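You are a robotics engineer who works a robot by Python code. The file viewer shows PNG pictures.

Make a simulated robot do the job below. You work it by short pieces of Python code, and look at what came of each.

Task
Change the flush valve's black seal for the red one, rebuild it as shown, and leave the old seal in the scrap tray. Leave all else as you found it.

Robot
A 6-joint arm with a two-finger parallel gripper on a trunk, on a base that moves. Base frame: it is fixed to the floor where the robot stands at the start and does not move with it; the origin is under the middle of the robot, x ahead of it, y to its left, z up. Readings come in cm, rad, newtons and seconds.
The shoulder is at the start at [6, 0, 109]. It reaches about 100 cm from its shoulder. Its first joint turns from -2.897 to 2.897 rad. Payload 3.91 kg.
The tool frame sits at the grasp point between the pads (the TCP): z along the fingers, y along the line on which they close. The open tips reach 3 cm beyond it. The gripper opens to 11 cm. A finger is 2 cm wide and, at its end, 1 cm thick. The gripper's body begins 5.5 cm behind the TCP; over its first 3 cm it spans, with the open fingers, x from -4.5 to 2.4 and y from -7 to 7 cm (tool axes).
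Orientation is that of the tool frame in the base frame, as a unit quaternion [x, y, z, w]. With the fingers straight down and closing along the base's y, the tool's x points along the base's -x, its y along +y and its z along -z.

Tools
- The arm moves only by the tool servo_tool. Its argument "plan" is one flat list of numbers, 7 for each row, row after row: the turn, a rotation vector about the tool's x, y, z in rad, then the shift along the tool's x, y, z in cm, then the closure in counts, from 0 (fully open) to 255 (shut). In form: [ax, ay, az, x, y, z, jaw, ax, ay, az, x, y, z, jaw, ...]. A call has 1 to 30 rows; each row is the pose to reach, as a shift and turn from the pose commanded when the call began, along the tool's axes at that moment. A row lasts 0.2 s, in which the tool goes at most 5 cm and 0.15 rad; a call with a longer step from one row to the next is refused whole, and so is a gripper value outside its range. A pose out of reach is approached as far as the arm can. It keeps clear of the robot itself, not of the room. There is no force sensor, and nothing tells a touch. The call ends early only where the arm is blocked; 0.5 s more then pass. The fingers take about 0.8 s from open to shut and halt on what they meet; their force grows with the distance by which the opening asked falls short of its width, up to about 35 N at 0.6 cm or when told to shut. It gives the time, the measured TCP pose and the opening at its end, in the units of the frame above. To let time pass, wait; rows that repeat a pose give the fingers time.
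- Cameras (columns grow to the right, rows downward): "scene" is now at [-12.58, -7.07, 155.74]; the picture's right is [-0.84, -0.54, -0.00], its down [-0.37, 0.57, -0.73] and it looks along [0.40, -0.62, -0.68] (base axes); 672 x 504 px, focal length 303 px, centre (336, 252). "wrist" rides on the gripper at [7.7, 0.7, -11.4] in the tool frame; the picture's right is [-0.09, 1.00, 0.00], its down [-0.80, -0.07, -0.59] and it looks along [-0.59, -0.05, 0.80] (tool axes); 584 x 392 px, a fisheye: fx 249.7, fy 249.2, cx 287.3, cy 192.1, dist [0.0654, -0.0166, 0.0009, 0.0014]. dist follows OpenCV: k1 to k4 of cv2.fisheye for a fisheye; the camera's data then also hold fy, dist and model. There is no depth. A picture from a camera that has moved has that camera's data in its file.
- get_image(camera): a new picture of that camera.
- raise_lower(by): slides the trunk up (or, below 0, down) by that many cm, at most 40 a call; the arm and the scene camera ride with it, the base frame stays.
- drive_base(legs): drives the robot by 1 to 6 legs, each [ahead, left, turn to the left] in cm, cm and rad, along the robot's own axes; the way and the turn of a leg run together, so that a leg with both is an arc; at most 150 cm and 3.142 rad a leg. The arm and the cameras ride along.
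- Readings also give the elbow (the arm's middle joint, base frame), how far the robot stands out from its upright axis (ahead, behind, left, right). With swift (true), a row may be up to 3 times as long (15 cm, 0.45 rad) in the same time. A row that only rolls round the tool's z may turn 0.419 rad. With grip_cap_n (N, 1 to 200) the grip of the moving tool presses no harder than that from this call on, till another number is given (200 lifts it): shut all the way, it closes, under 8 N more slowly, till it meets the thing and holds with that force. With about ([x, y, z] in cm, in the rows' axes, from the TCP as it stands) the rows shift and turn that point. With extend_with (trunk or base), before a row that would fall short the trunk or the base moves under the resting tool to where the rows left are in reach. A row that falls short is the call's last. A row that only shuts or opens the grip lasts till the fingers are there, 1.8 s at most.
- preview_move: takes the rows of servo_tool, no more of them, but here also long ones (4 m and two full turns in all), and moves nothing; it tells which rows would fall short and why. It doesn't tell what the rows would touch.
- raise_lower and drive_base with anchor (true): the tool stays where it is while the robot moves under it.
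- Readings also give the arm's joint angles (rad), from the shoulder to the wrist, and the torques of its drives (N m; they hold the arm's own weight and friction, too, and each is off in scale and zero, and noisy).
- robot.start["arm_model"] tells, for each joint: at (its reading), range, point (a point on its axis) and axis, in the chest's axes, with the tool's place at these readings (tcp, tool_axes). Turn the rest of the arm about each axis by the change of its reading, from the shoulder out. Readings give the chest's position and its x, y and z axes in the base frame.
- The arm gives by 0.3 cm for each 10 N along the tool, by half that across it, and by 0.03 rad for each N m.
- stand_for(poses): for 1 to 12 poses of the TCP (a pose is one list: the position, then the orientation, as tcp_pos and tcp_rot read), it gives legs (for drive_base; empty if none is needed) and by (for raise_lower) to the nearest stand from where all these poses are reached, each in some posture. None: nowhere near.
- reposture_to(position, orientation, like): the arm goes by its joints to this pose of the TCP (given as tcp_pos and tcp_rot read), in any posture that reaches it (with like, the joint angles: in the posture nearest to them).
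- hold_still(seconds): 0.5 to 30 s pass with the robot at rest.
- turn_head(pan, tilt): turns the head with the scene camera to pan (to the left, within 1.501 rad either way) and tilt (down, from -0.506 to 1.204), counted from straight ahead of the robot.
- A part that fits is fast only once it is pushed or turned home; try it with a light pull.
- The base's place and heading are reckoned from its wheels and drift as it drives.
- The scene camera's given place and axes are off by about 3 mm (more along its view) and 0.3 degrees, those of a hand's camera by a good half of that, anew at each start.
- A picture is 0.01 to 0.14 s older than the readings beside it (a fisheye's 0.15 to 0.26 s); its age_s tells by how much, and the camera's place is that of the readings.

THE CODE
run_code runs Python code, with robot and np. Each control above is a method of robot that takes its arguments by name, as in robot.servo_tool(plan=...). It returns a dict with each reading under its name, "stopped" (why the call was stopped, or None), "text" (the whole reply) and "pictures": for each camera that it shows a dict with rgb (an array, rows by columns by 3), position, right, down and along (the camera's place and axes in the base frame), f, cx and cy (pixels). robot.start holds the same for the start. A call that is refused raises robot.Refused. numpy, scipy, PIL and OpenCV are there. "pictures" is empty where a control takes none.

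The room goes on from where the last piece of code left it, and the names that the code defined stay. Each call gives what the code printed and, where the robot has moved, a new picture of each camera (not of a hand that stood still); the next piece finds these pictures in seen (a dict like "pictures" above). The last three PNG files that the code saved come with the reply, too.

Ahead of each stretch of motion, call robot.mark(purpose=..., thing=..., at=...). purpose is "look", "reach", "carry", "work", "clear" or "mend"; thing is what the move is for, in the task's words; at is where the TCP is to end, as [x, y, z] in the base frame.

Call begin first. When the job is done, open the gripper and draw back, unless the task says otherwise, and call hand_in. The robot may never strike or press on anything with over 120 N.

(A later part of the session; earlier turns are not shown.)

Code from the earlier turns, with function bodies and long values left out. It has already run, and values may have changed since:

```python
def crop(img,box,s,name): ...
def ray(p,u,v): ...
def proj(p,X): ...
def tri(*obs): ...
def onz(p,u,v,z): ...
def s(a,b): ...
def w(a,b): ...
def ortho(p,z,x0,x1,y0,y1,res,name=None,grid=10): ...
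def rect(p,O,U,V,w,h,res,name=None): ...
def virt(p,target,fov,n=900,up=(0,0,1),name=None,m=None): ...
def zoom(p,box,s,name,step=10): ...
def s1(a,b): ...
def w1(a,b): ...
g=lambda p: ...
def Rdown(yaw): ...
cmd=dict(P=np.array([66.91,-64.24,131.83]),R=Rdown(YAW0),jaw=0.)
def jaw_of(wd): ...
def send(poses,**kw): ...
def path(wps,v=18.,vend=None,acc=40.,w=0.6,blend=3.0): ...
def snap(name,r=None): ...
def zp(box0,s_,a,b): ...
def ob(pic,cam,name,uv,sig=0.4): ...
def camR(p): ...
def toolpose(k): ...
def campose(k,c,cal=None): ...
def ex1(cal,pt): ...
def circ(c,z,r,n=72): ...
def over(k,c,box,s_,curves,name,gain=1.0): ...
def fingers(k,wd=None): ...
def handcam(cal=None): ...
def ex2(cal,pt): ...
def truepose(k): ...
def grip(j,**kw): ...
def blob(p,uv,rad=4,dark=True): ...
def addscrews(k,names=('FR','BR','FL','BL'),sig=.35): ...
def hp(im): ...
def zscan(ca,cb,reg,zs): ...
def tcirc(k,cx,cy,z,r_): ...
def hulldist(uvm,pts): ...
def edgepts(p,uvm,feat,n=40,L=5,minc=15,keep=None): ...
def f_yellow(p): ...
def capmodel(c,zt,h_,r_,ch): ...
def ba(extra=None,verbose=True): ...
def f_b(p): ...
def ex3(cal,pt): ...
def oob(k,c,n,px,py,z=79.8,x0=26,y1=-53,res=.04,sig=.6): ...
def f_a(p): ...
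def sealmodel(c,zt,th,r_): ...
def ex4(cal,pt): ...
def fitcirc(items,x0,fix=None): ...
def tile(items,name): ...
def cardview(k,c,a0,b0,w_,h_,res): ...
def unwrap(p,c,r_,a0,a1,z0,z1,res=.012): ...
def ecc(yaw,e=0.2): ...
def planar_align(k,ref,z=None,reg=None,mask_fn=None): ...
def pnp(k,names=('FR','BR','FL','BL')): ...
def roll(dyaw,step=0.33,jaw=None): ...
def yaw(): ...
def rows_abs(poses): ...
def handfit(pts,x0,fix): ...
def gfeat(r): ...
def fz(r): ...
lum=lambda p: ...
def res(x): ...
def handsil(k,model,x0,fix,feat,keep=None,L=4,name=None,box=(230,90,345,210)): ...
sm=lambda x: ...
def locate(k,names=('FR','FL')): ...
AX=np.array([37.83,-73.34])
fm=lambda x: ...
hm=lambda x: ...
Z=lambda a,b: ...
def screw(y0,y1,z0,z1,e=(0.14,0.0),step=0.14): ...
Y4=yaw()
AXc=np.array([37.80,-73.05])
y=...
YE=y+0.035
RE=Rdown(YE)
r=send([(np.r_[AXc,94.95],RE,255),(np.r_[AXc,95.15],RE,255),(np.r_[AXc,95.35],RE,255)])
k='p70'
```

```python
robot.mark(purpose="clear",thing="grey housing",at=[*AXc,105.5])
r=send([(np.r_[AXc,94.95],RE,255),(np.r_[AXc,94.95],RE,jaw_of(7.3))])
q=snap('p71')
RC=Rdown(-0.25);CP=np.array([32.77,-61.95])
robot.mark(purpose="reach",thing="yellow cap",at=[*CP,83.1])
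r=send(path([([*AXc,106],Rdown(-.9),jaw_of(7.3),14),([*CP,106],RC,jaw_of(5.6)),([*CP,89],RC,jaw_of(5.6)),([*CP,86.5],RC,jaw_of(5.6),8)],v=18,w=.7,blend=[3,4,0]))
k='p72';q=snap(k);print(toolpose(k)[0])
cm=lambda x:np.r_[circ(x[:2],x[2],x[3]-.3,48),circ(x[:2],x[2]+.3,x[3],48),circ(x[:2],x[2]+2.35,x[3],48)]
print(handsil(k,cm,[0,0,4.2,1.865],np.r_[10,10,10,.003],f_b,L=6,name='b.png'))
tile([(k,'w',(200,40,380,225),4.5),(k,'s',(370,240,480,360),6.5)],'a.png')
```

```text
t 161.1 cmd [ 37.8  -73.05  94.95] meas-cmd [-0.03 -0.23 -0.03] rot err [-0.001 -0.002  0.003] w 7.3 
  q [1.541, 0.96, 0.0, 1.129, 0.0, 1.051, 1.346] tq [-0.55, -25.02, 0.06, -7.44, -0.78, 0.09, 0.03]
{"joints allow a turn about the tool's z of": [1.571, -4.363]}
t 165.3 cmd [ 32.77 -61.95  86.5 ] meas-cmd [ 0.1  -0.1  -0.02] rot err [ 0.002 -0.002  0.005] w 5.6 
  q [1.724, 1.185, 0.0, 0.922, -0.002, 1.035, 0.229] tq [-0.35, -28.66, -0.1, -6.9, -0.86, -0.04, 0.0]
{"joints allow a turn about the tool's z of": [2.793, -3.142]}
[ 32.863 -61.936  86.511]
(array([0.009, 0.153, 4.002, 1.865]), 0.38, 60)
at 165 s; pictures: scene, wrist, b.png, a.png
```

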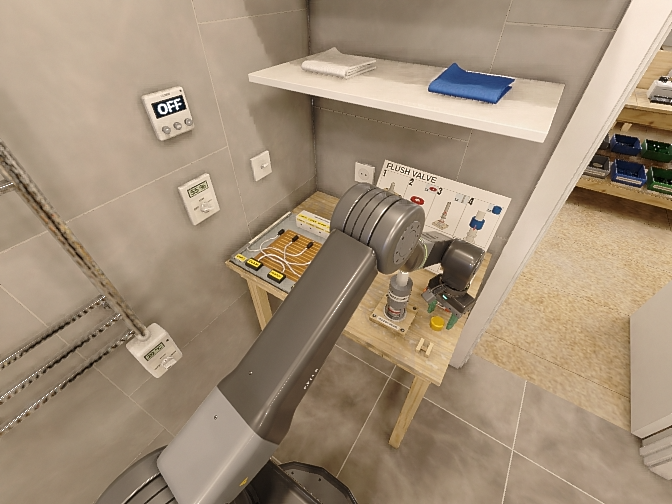

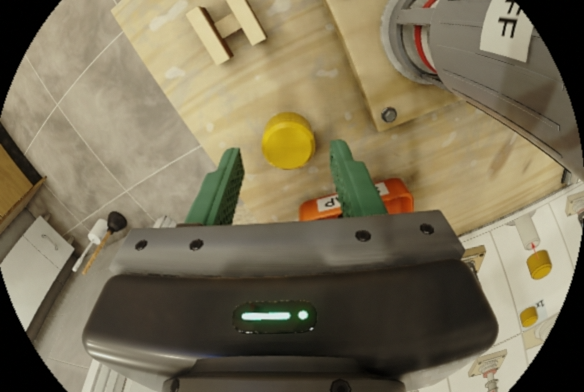

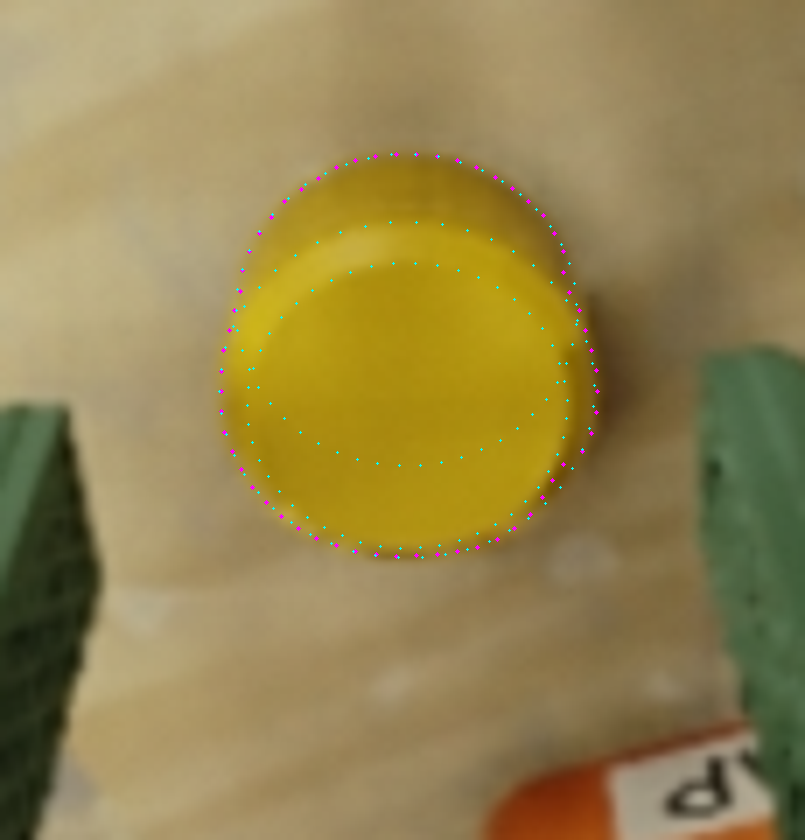

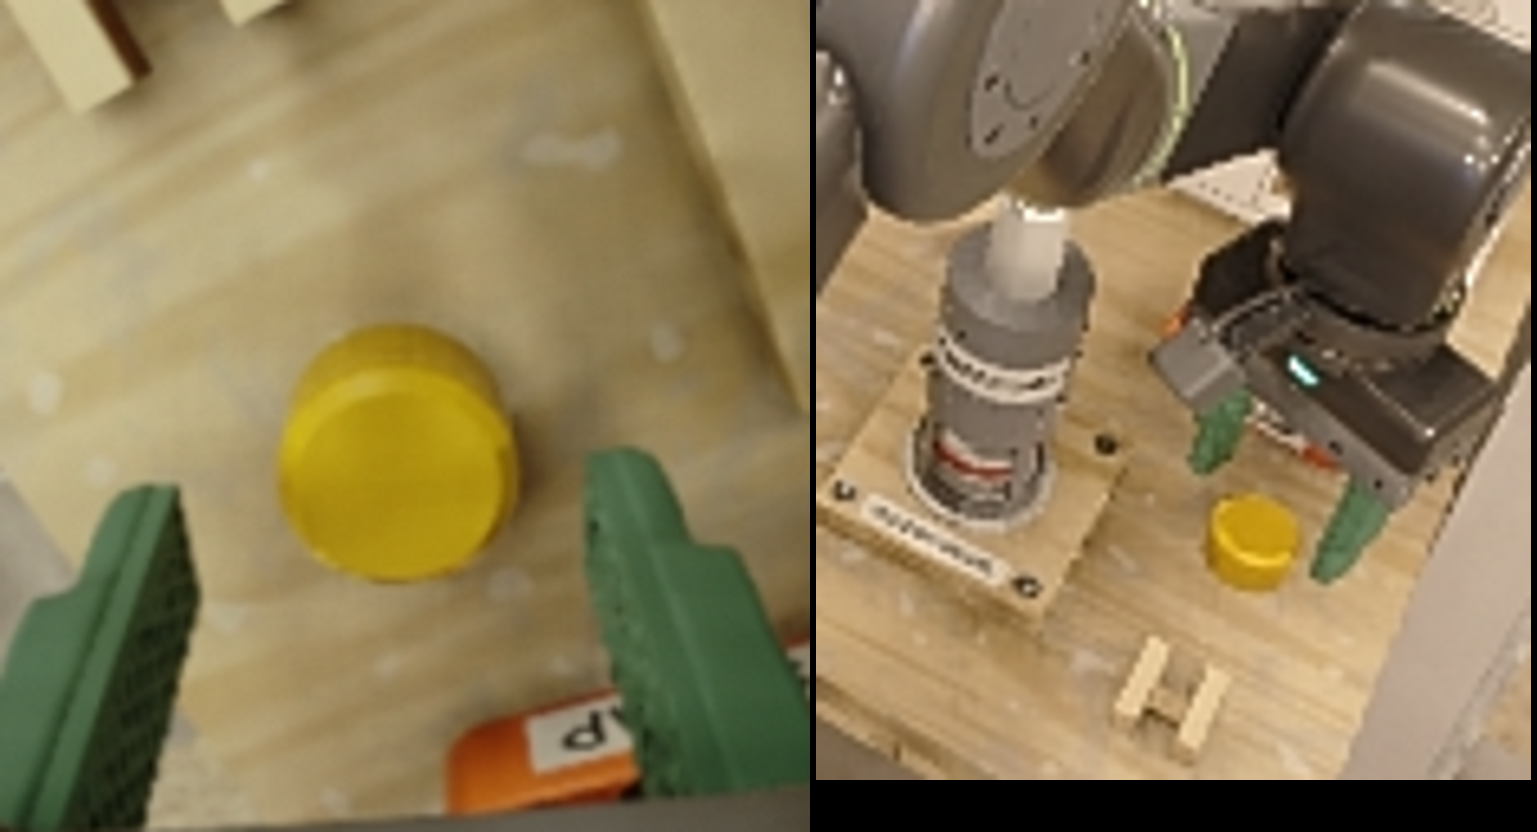

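```python
CP2=CP+np.array([-0.06,-0.13])
r=send(path([([*CP2,83.15],RC,jaw_of(4.8))],v=6))
r=grip(255);q=snap('p73');print(toolpose('p73')[0],fz(r))
print(handsil('p73',cm,[0,0,.8,1.865],np.r_[10,10,10,.003],f_b,keep=lambda u:abs(u[0]-286)<27))
AXK=np.array([37.8,-73.14])
if 3.4<r['width']<3.9:
    robot.mark(purpose="carry",thing="yellow cap",at=[*AXK,101.6])
    r=send(path([([*CP2,86],RC,255,9),([*CP2,106.5],RC,255),([*AXK,106.5],RC,255),([*AXK,103.9],RC,255,4)],v=17,blend=[0,3,1.3]))
k='p74';q=snap(k);P,R=locate(k,('FR','FL'))
print(handsil(k,cm,[0,0,.8,1.865],np.r_[10,10,10,.003],f_b,keep=lambda u:abs(u[0]-286)<27))
tile([(k,'w',(220,40,360,215),5),(k,'s',(375,235,435,330),9)],'a.png')
```

```text
t 167.2 cmd [ 32.71 -62.08  83.15] meas-cmd [-0.02 -0.09 -0.05] rot err [ 0.004 -0.002  0.006] w 4.84 
  q [1.719, 1.243, 0.0, 0.906, -0.005, 0.991, 0.236] tq [-0.07, -29.02, -0.12, -6.8, -0.91, 0.14, -0.03]
{"joints allow a turn about the tool's z of": [2.793, -3.142]}
t 168.2 cmd [ 32.71 -62.08  83.15] meas-cmd [-0.02 -0.12 -0.03] rot err [ 0.001 -0.004  0.003] w 3.64 
  q [1.719, 1.244, 0.0, 0.902, -0.003, 0.997, 0.234] tq [-0.07, -29.04, -0.21, -6.62, -0.86, 0.09, 0.0]
{"joints allow a turn about the tool's z of": [2.793, -3.142]}
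[ 32.638 -62.182  83.091] -0.3235561426301904
(array([0.202, 0.003, 0.485, 1.865]), 0.45, 36)
t 171.9 cmd [ 37.8  -73.14 103.9 ] meas-cmd [-0.04 -0.2   0.05] rot err [ 0.001 -0.004  0.003] w 3.64 
  q [1.539, 0.845, 0.0, 1.065, -0.002, 1.234, 0.412] tq [-0.11, -24.91, 0.19, -7.61, -0.96, 0.04, -0.02]
{"joints allow a turn about the tool's z of": [2.443, -3.316]}
p74 true [ 37.794 -73.368 103.928] true-cmd [-0.006 -0.228  0.028] tilt [ 0.002 -0.005  0.003] res [-0.4 -0.6  0.4  0.4]
(array([ 0.163, -0.046,  0.609,  1.865]), 0.65, 38)
at 172 s; pictures: scene, wrist, a.png
```

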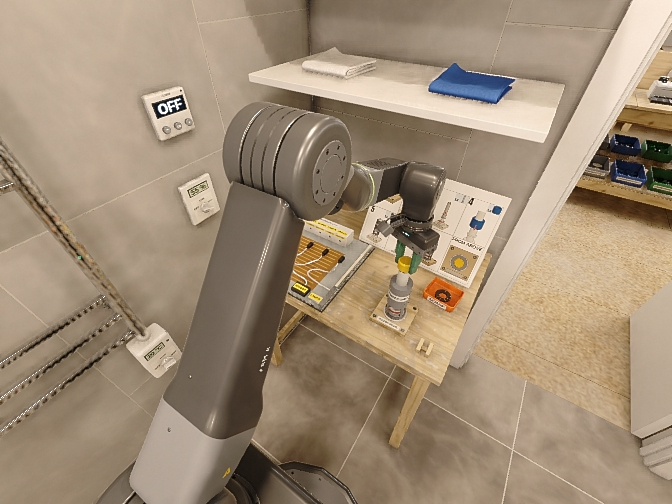

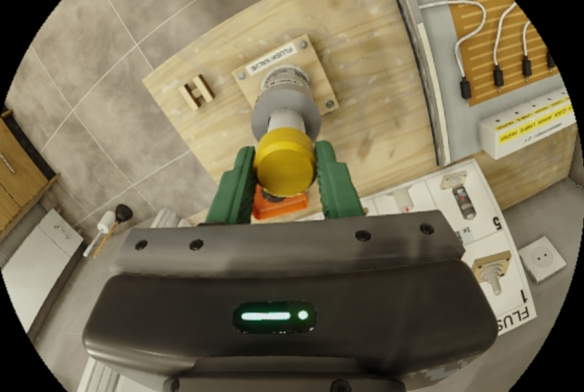

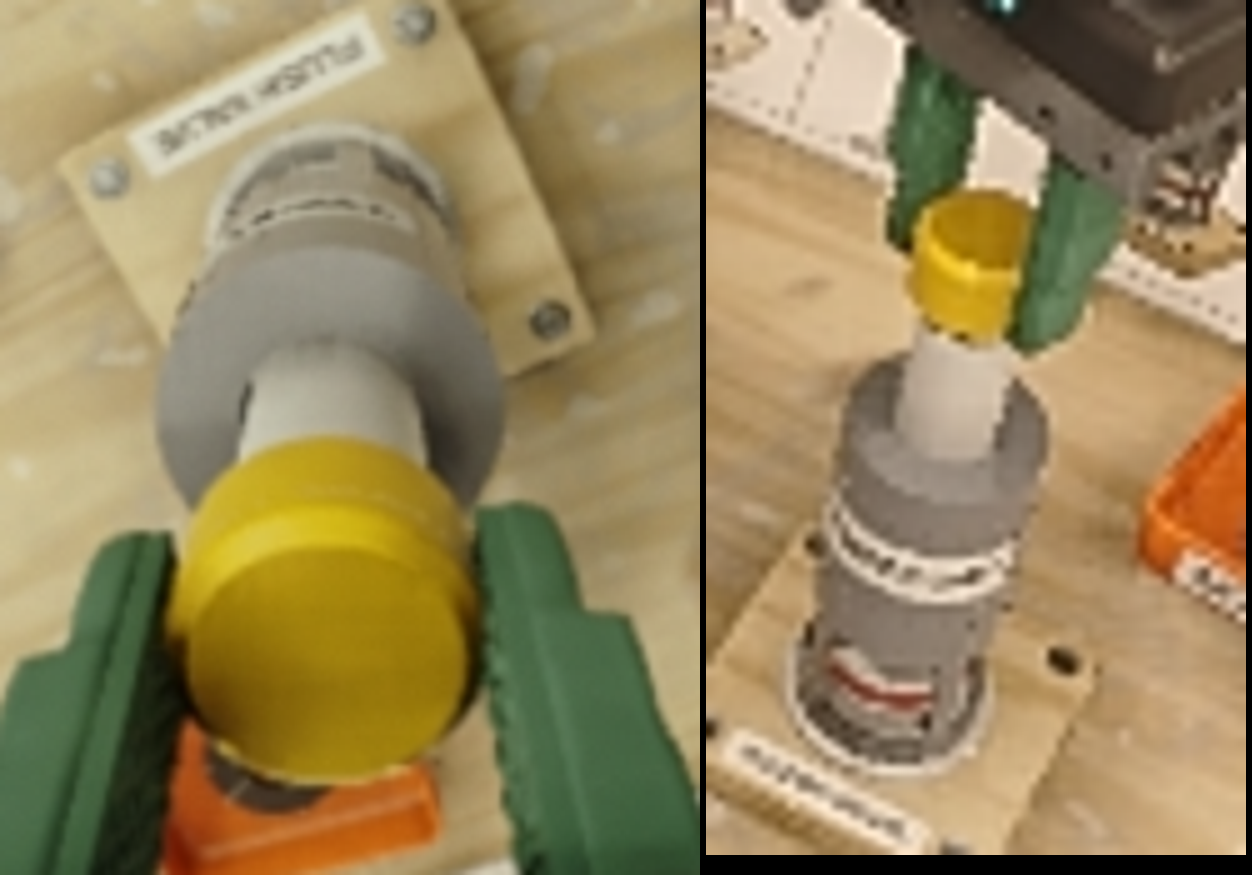

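```python
AXK2=AXK+np.array([-0.06,0.0])
r=send(path([([*AXK2,103.2],RC,255,2.5),([*AXK2,101.55],RC,255,2)],v=2.5,blend=0));print(fz(r))
k='p75';q=snap(k);print(toolpose(k)[0])
robot.mark(purpose="work",thing="yellow cap",at=[*AXK2,100.5])
r=send(path([([*AXK2,100.55],RC,255)],v=1.5));print(fz(r))
k='p76';q=snap(k);P,R=locate(k,('FR','FL'))
tile([(k,'w',(220,40,360,215),3.5) for k in ('p5','p75','p76')],'a.png')
tile([(k,'s',(375,245,435,330),8) for k in ('p1','p75','p76')],'b.png')
```

```text
t 173.6 cmd [ 37.74 -73.14 101.55] meas-cmd [ 0.08 -0.07  0.2 ] rot err [ 0.002 -0.002  0.003] w 3.64 
  q [1.541, 0.873, 0.0, 1.087, -0.003, 1.183, 0.412] tq [-0.03, -24.22, 0.2, -7.37, -0.8, 0.02, -0.03]
{"joints allow a turn about the tool's z of": [2.443, -3.316]}
0.9401029261468944
[ 37.774 -73.221 101.673]
t 174.5 cmd [ 37.74 -73.14 100.55] meas-cmd [ 0.08 -0.04  0.91] rot err [ 0.006 -0.003  0.007] w 3.64 
  q [1.539, 0.878, 0.0, 1.086, -0.005, 1.18, 0.414] tq [-0.26, -11.27, 0.1, -1.59, 0.66, -0.16, -0.05]
{"joints allow a turn about the tool's z of": [2.443, -3.316]}
22.084029583319012
p76 true [ 37.725 -73.398 101.467] true-cmd [-0.015 -0.258  0.917] tilt [ 0.005 -0.001  0.005] res [ 0.  -0.5  0.5  0.5]
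at 175 s; pictures: scene, wrist, a.png, b.png
```

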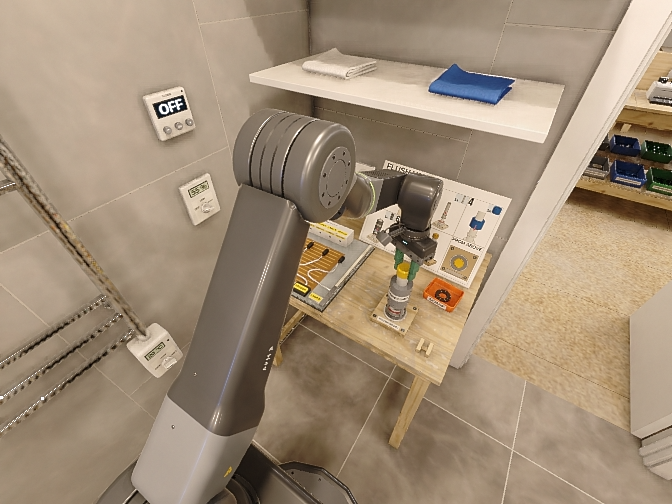

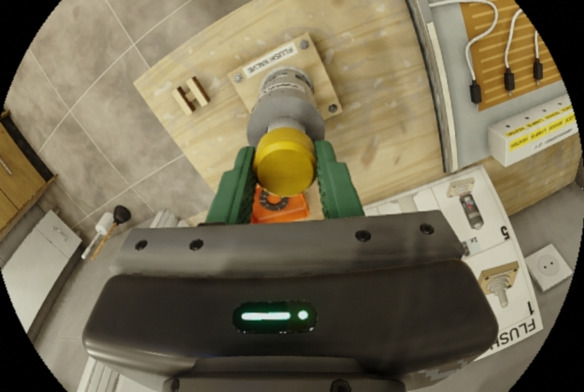

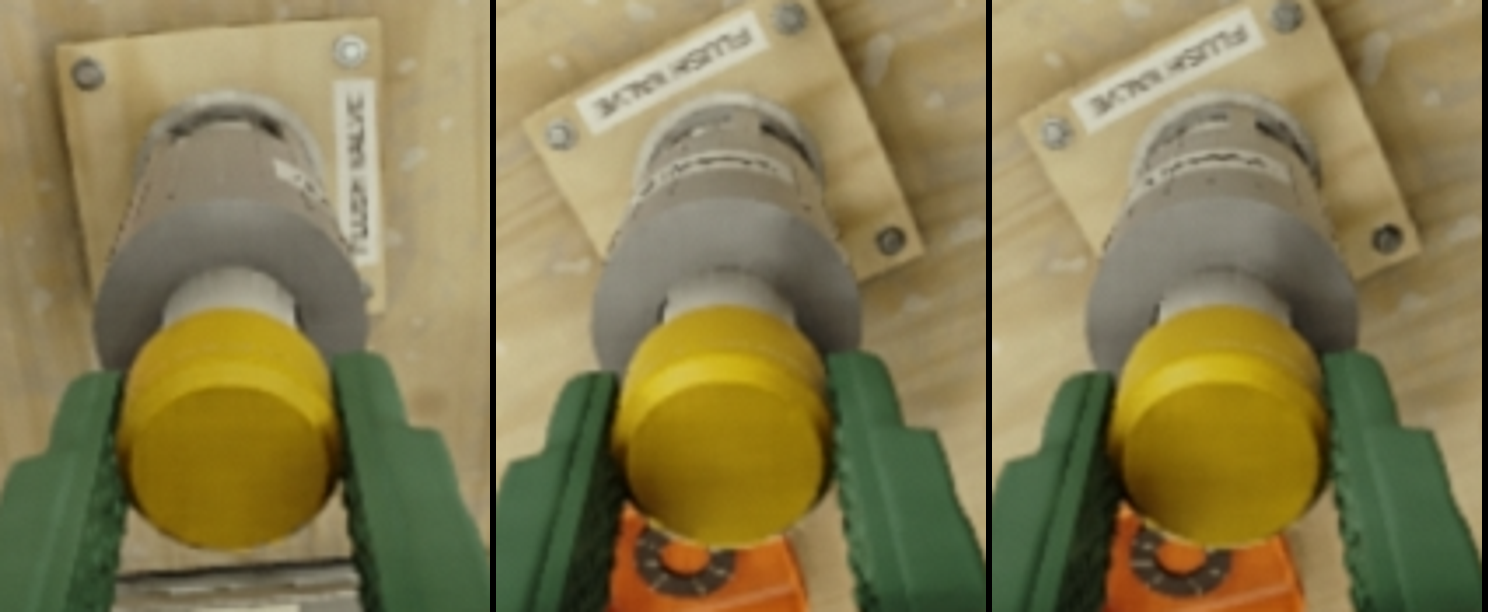

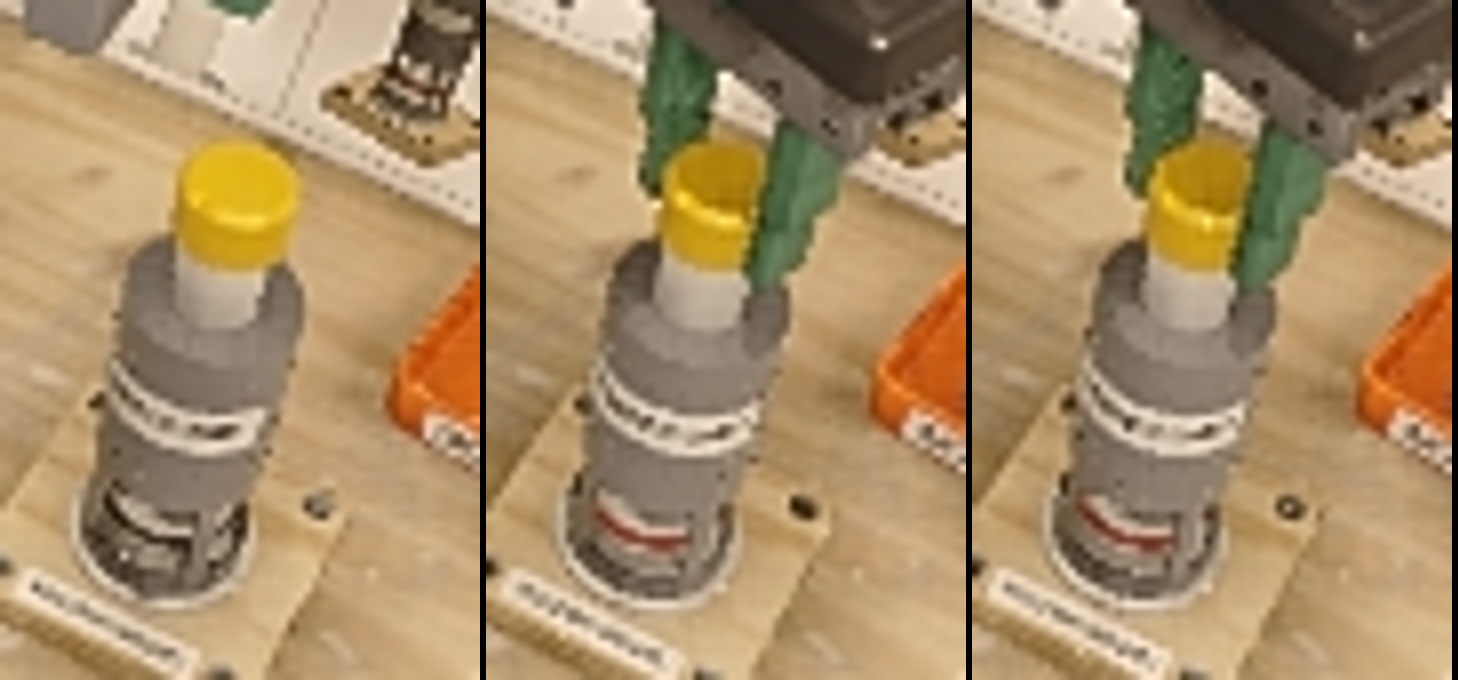

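```python
r=send(path([([*AXK2,102.3],RC,255)],v=2));print(fz(r))
k='p77';q=snap(k);P,R=locate(k,('FR','FL'))
tile([(k,'w',(220,40,360,215),4) for k in ('p76','p77')],'a.png')
tile([(k,'s',(378,255,420,325),13) for k in ('p76','p77')],'b.png')
```

```text
t 175.8 cmd [ 37.74 -73.14 102.3 ] meas-cmd [ 0.12 -0.23  0.09] rot err [ 0.007 -0.005  0.006] w 3.64 
  q [1.538, 0.866, 0.0, 1.079, -0.007, 1.203, 0.415] tq [-1.26, -24.93, -0.08, -8.11, -0.66, -0.09, 0.04]
{"joints allow a turn about the tool's z of": [2.443, -3.316]}
-0.3420459856706391
p77 true [ 37.773 -73.466 102.297] true-cmd [ 0.033 -0.326 -0.003] tilt [ 0.007 -0.004  0.005] res [ 1.  -0.7 -0.6  0.6]
at 176 s; pictures: scene, wrist, a.png, b.png
```

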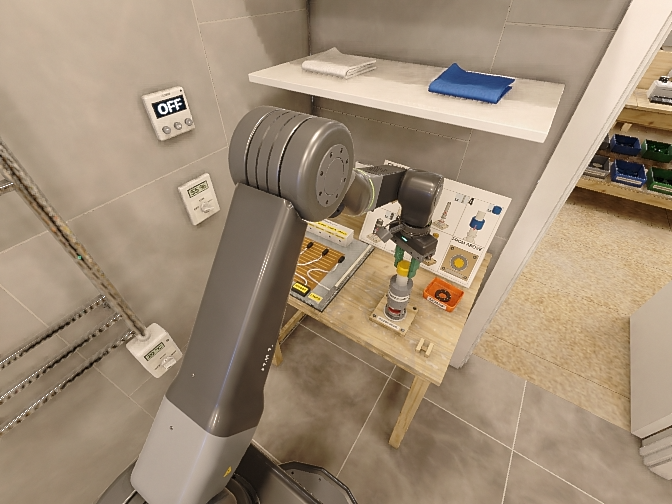

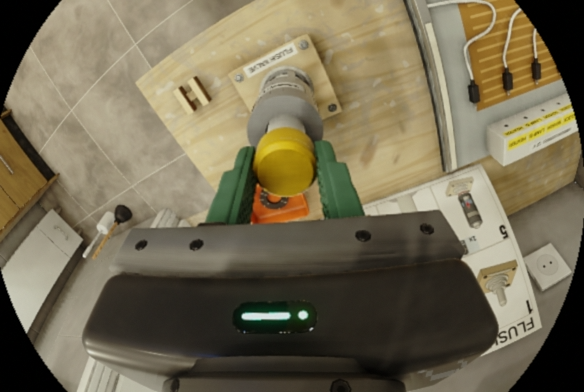

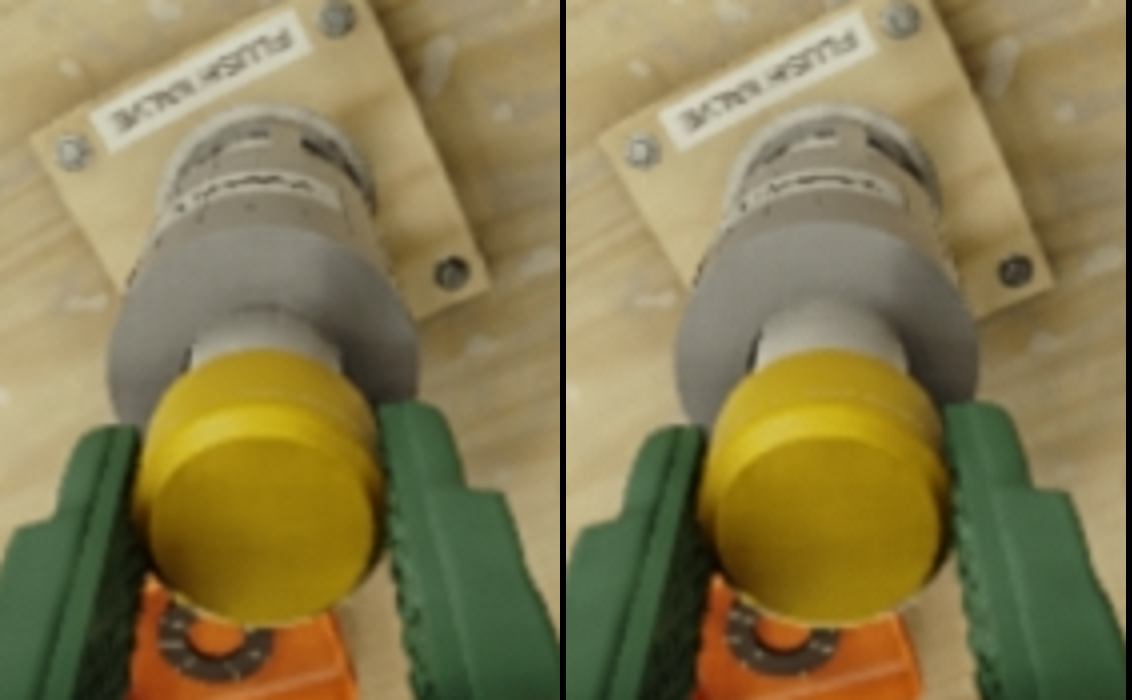

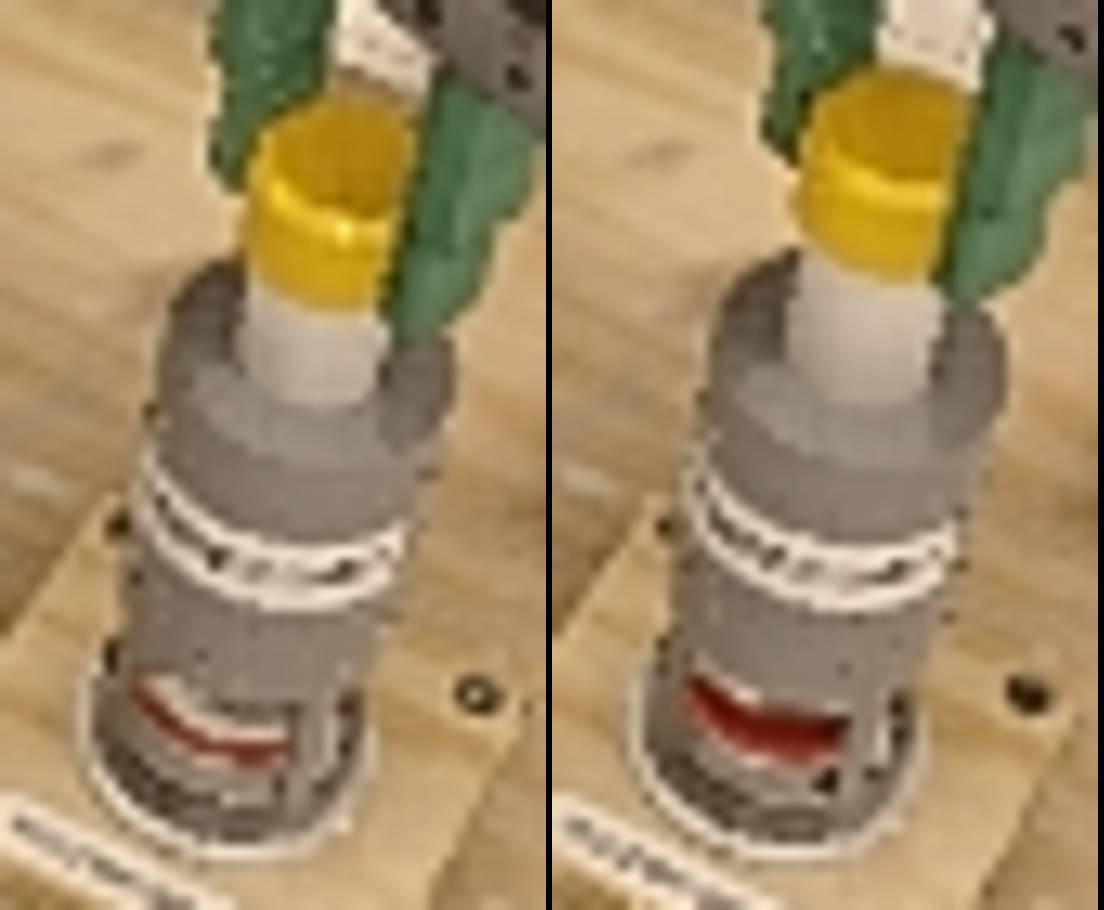

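```python
AXK3=AXK2+np.array([0.0,0.07])
robot.mark(purpose="work",thing="yellow cap",at=[*AXK3,101.1])
r=send(path([([*AXK3,101.1],RC,255)],v=2));print(fz(r))
robot.mark(purpose="clear",thing="flush valve",at=[52,-78,113])
r=send([(np.r_[AXK3,101.35],RC,jaw_of(w_)) for w_ in (3.6,4.3,5.2,6.0)])
r=send(path([([*AXK3,109],RC,jaw_of(9),12),([52,-79,112],RC,0)],v=16,blend=3))
k='p78';q=snap(k)
tile([(k,'s',(360,250,470,370),6.5) for k in ('p1','p78')],'a.png')
virt(campose(k,'w'),(*AX,90),0.8,900,name='b.png',m=1000);
```

```text
t 176.9 cmd [ 37.74 -73.07 101.1 ] meas-cmd [ 0.17 -0.2   0.42] rot err [ 0.003 -0.004  0.006] w 3.64 
  q [1.539, 0.874, 0.0, 1.087, -0.003, 1.182, 0.414] tq [-0.44, -20.29, 0.02, -6.51, -0.53, -0.08, 0.01]
{"joints allow a turn about the tool's z of": [2.443, -3.316]}
7.354209994811074
t 178.4 cmd [ 37.74 -73.07 101.35] meas-cmd [-0.01 -0.34  0.23] rot err [-0.004  0.     0.006] w 5.98 
  q [1.539, 0.871, 0.0, 1.093, 0.003, 1.176, 0.41] tq [-0.6, -23.91, 0.22, -8.04, -0.86, 0.11, -0.02]
{"joints allow a turn about the tool's z of": [2.443, -3.316]}
t 180.9 cmd [ 52. -79. 112.] meas-cmd [ 0.05 -0.31  0.01] rot err [-0.    -0.002 -0.001] w 10.84 
  q [1.37, 0.482, 0.0, 1.435, 0.0, 1.225, 0.586] tq [-0.16, -16.42, -0.42, -7.72, -0.81, -0.04, -0.02]
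{"joints allow a turn about the tool's z of": [2.269, -3.491]}
at 181 s; pictures: scene, wrist, a.png, b.png
```

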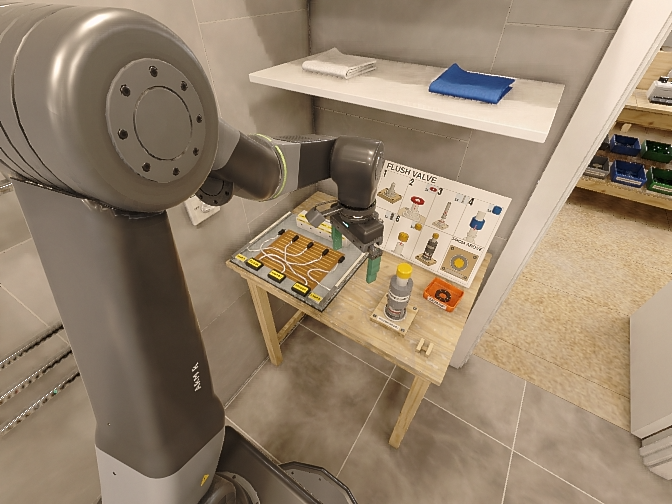

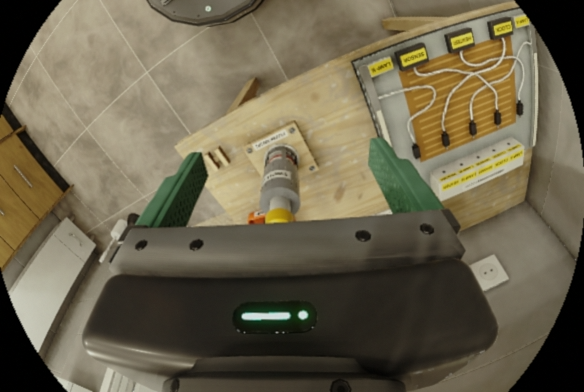

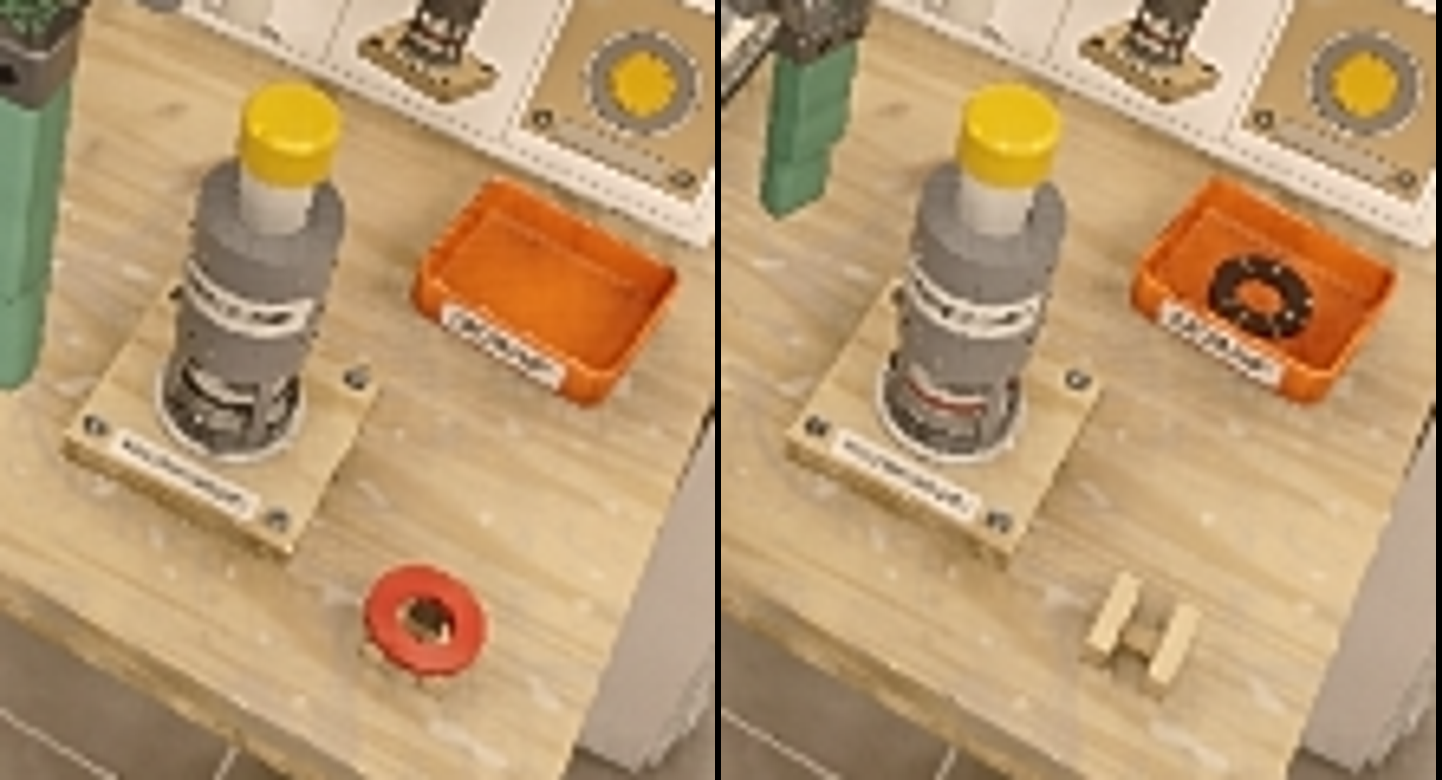

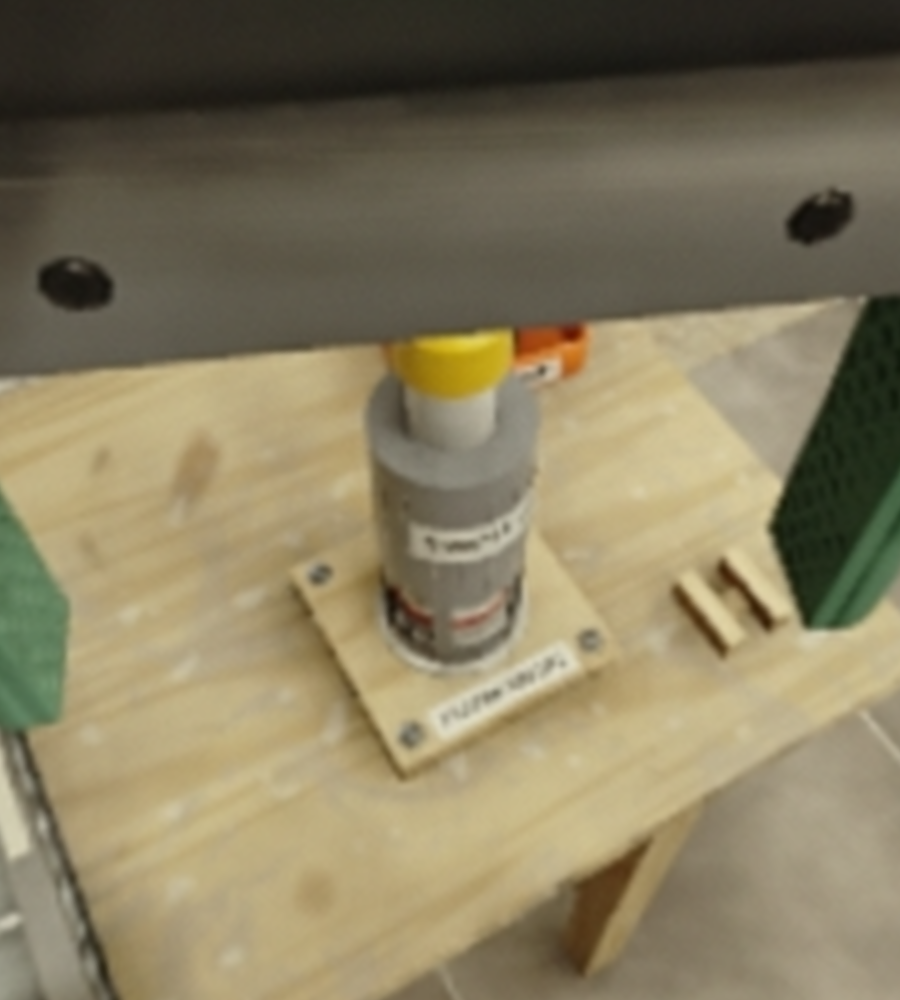

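Request:
hand_in()

```text
Handed in.
```

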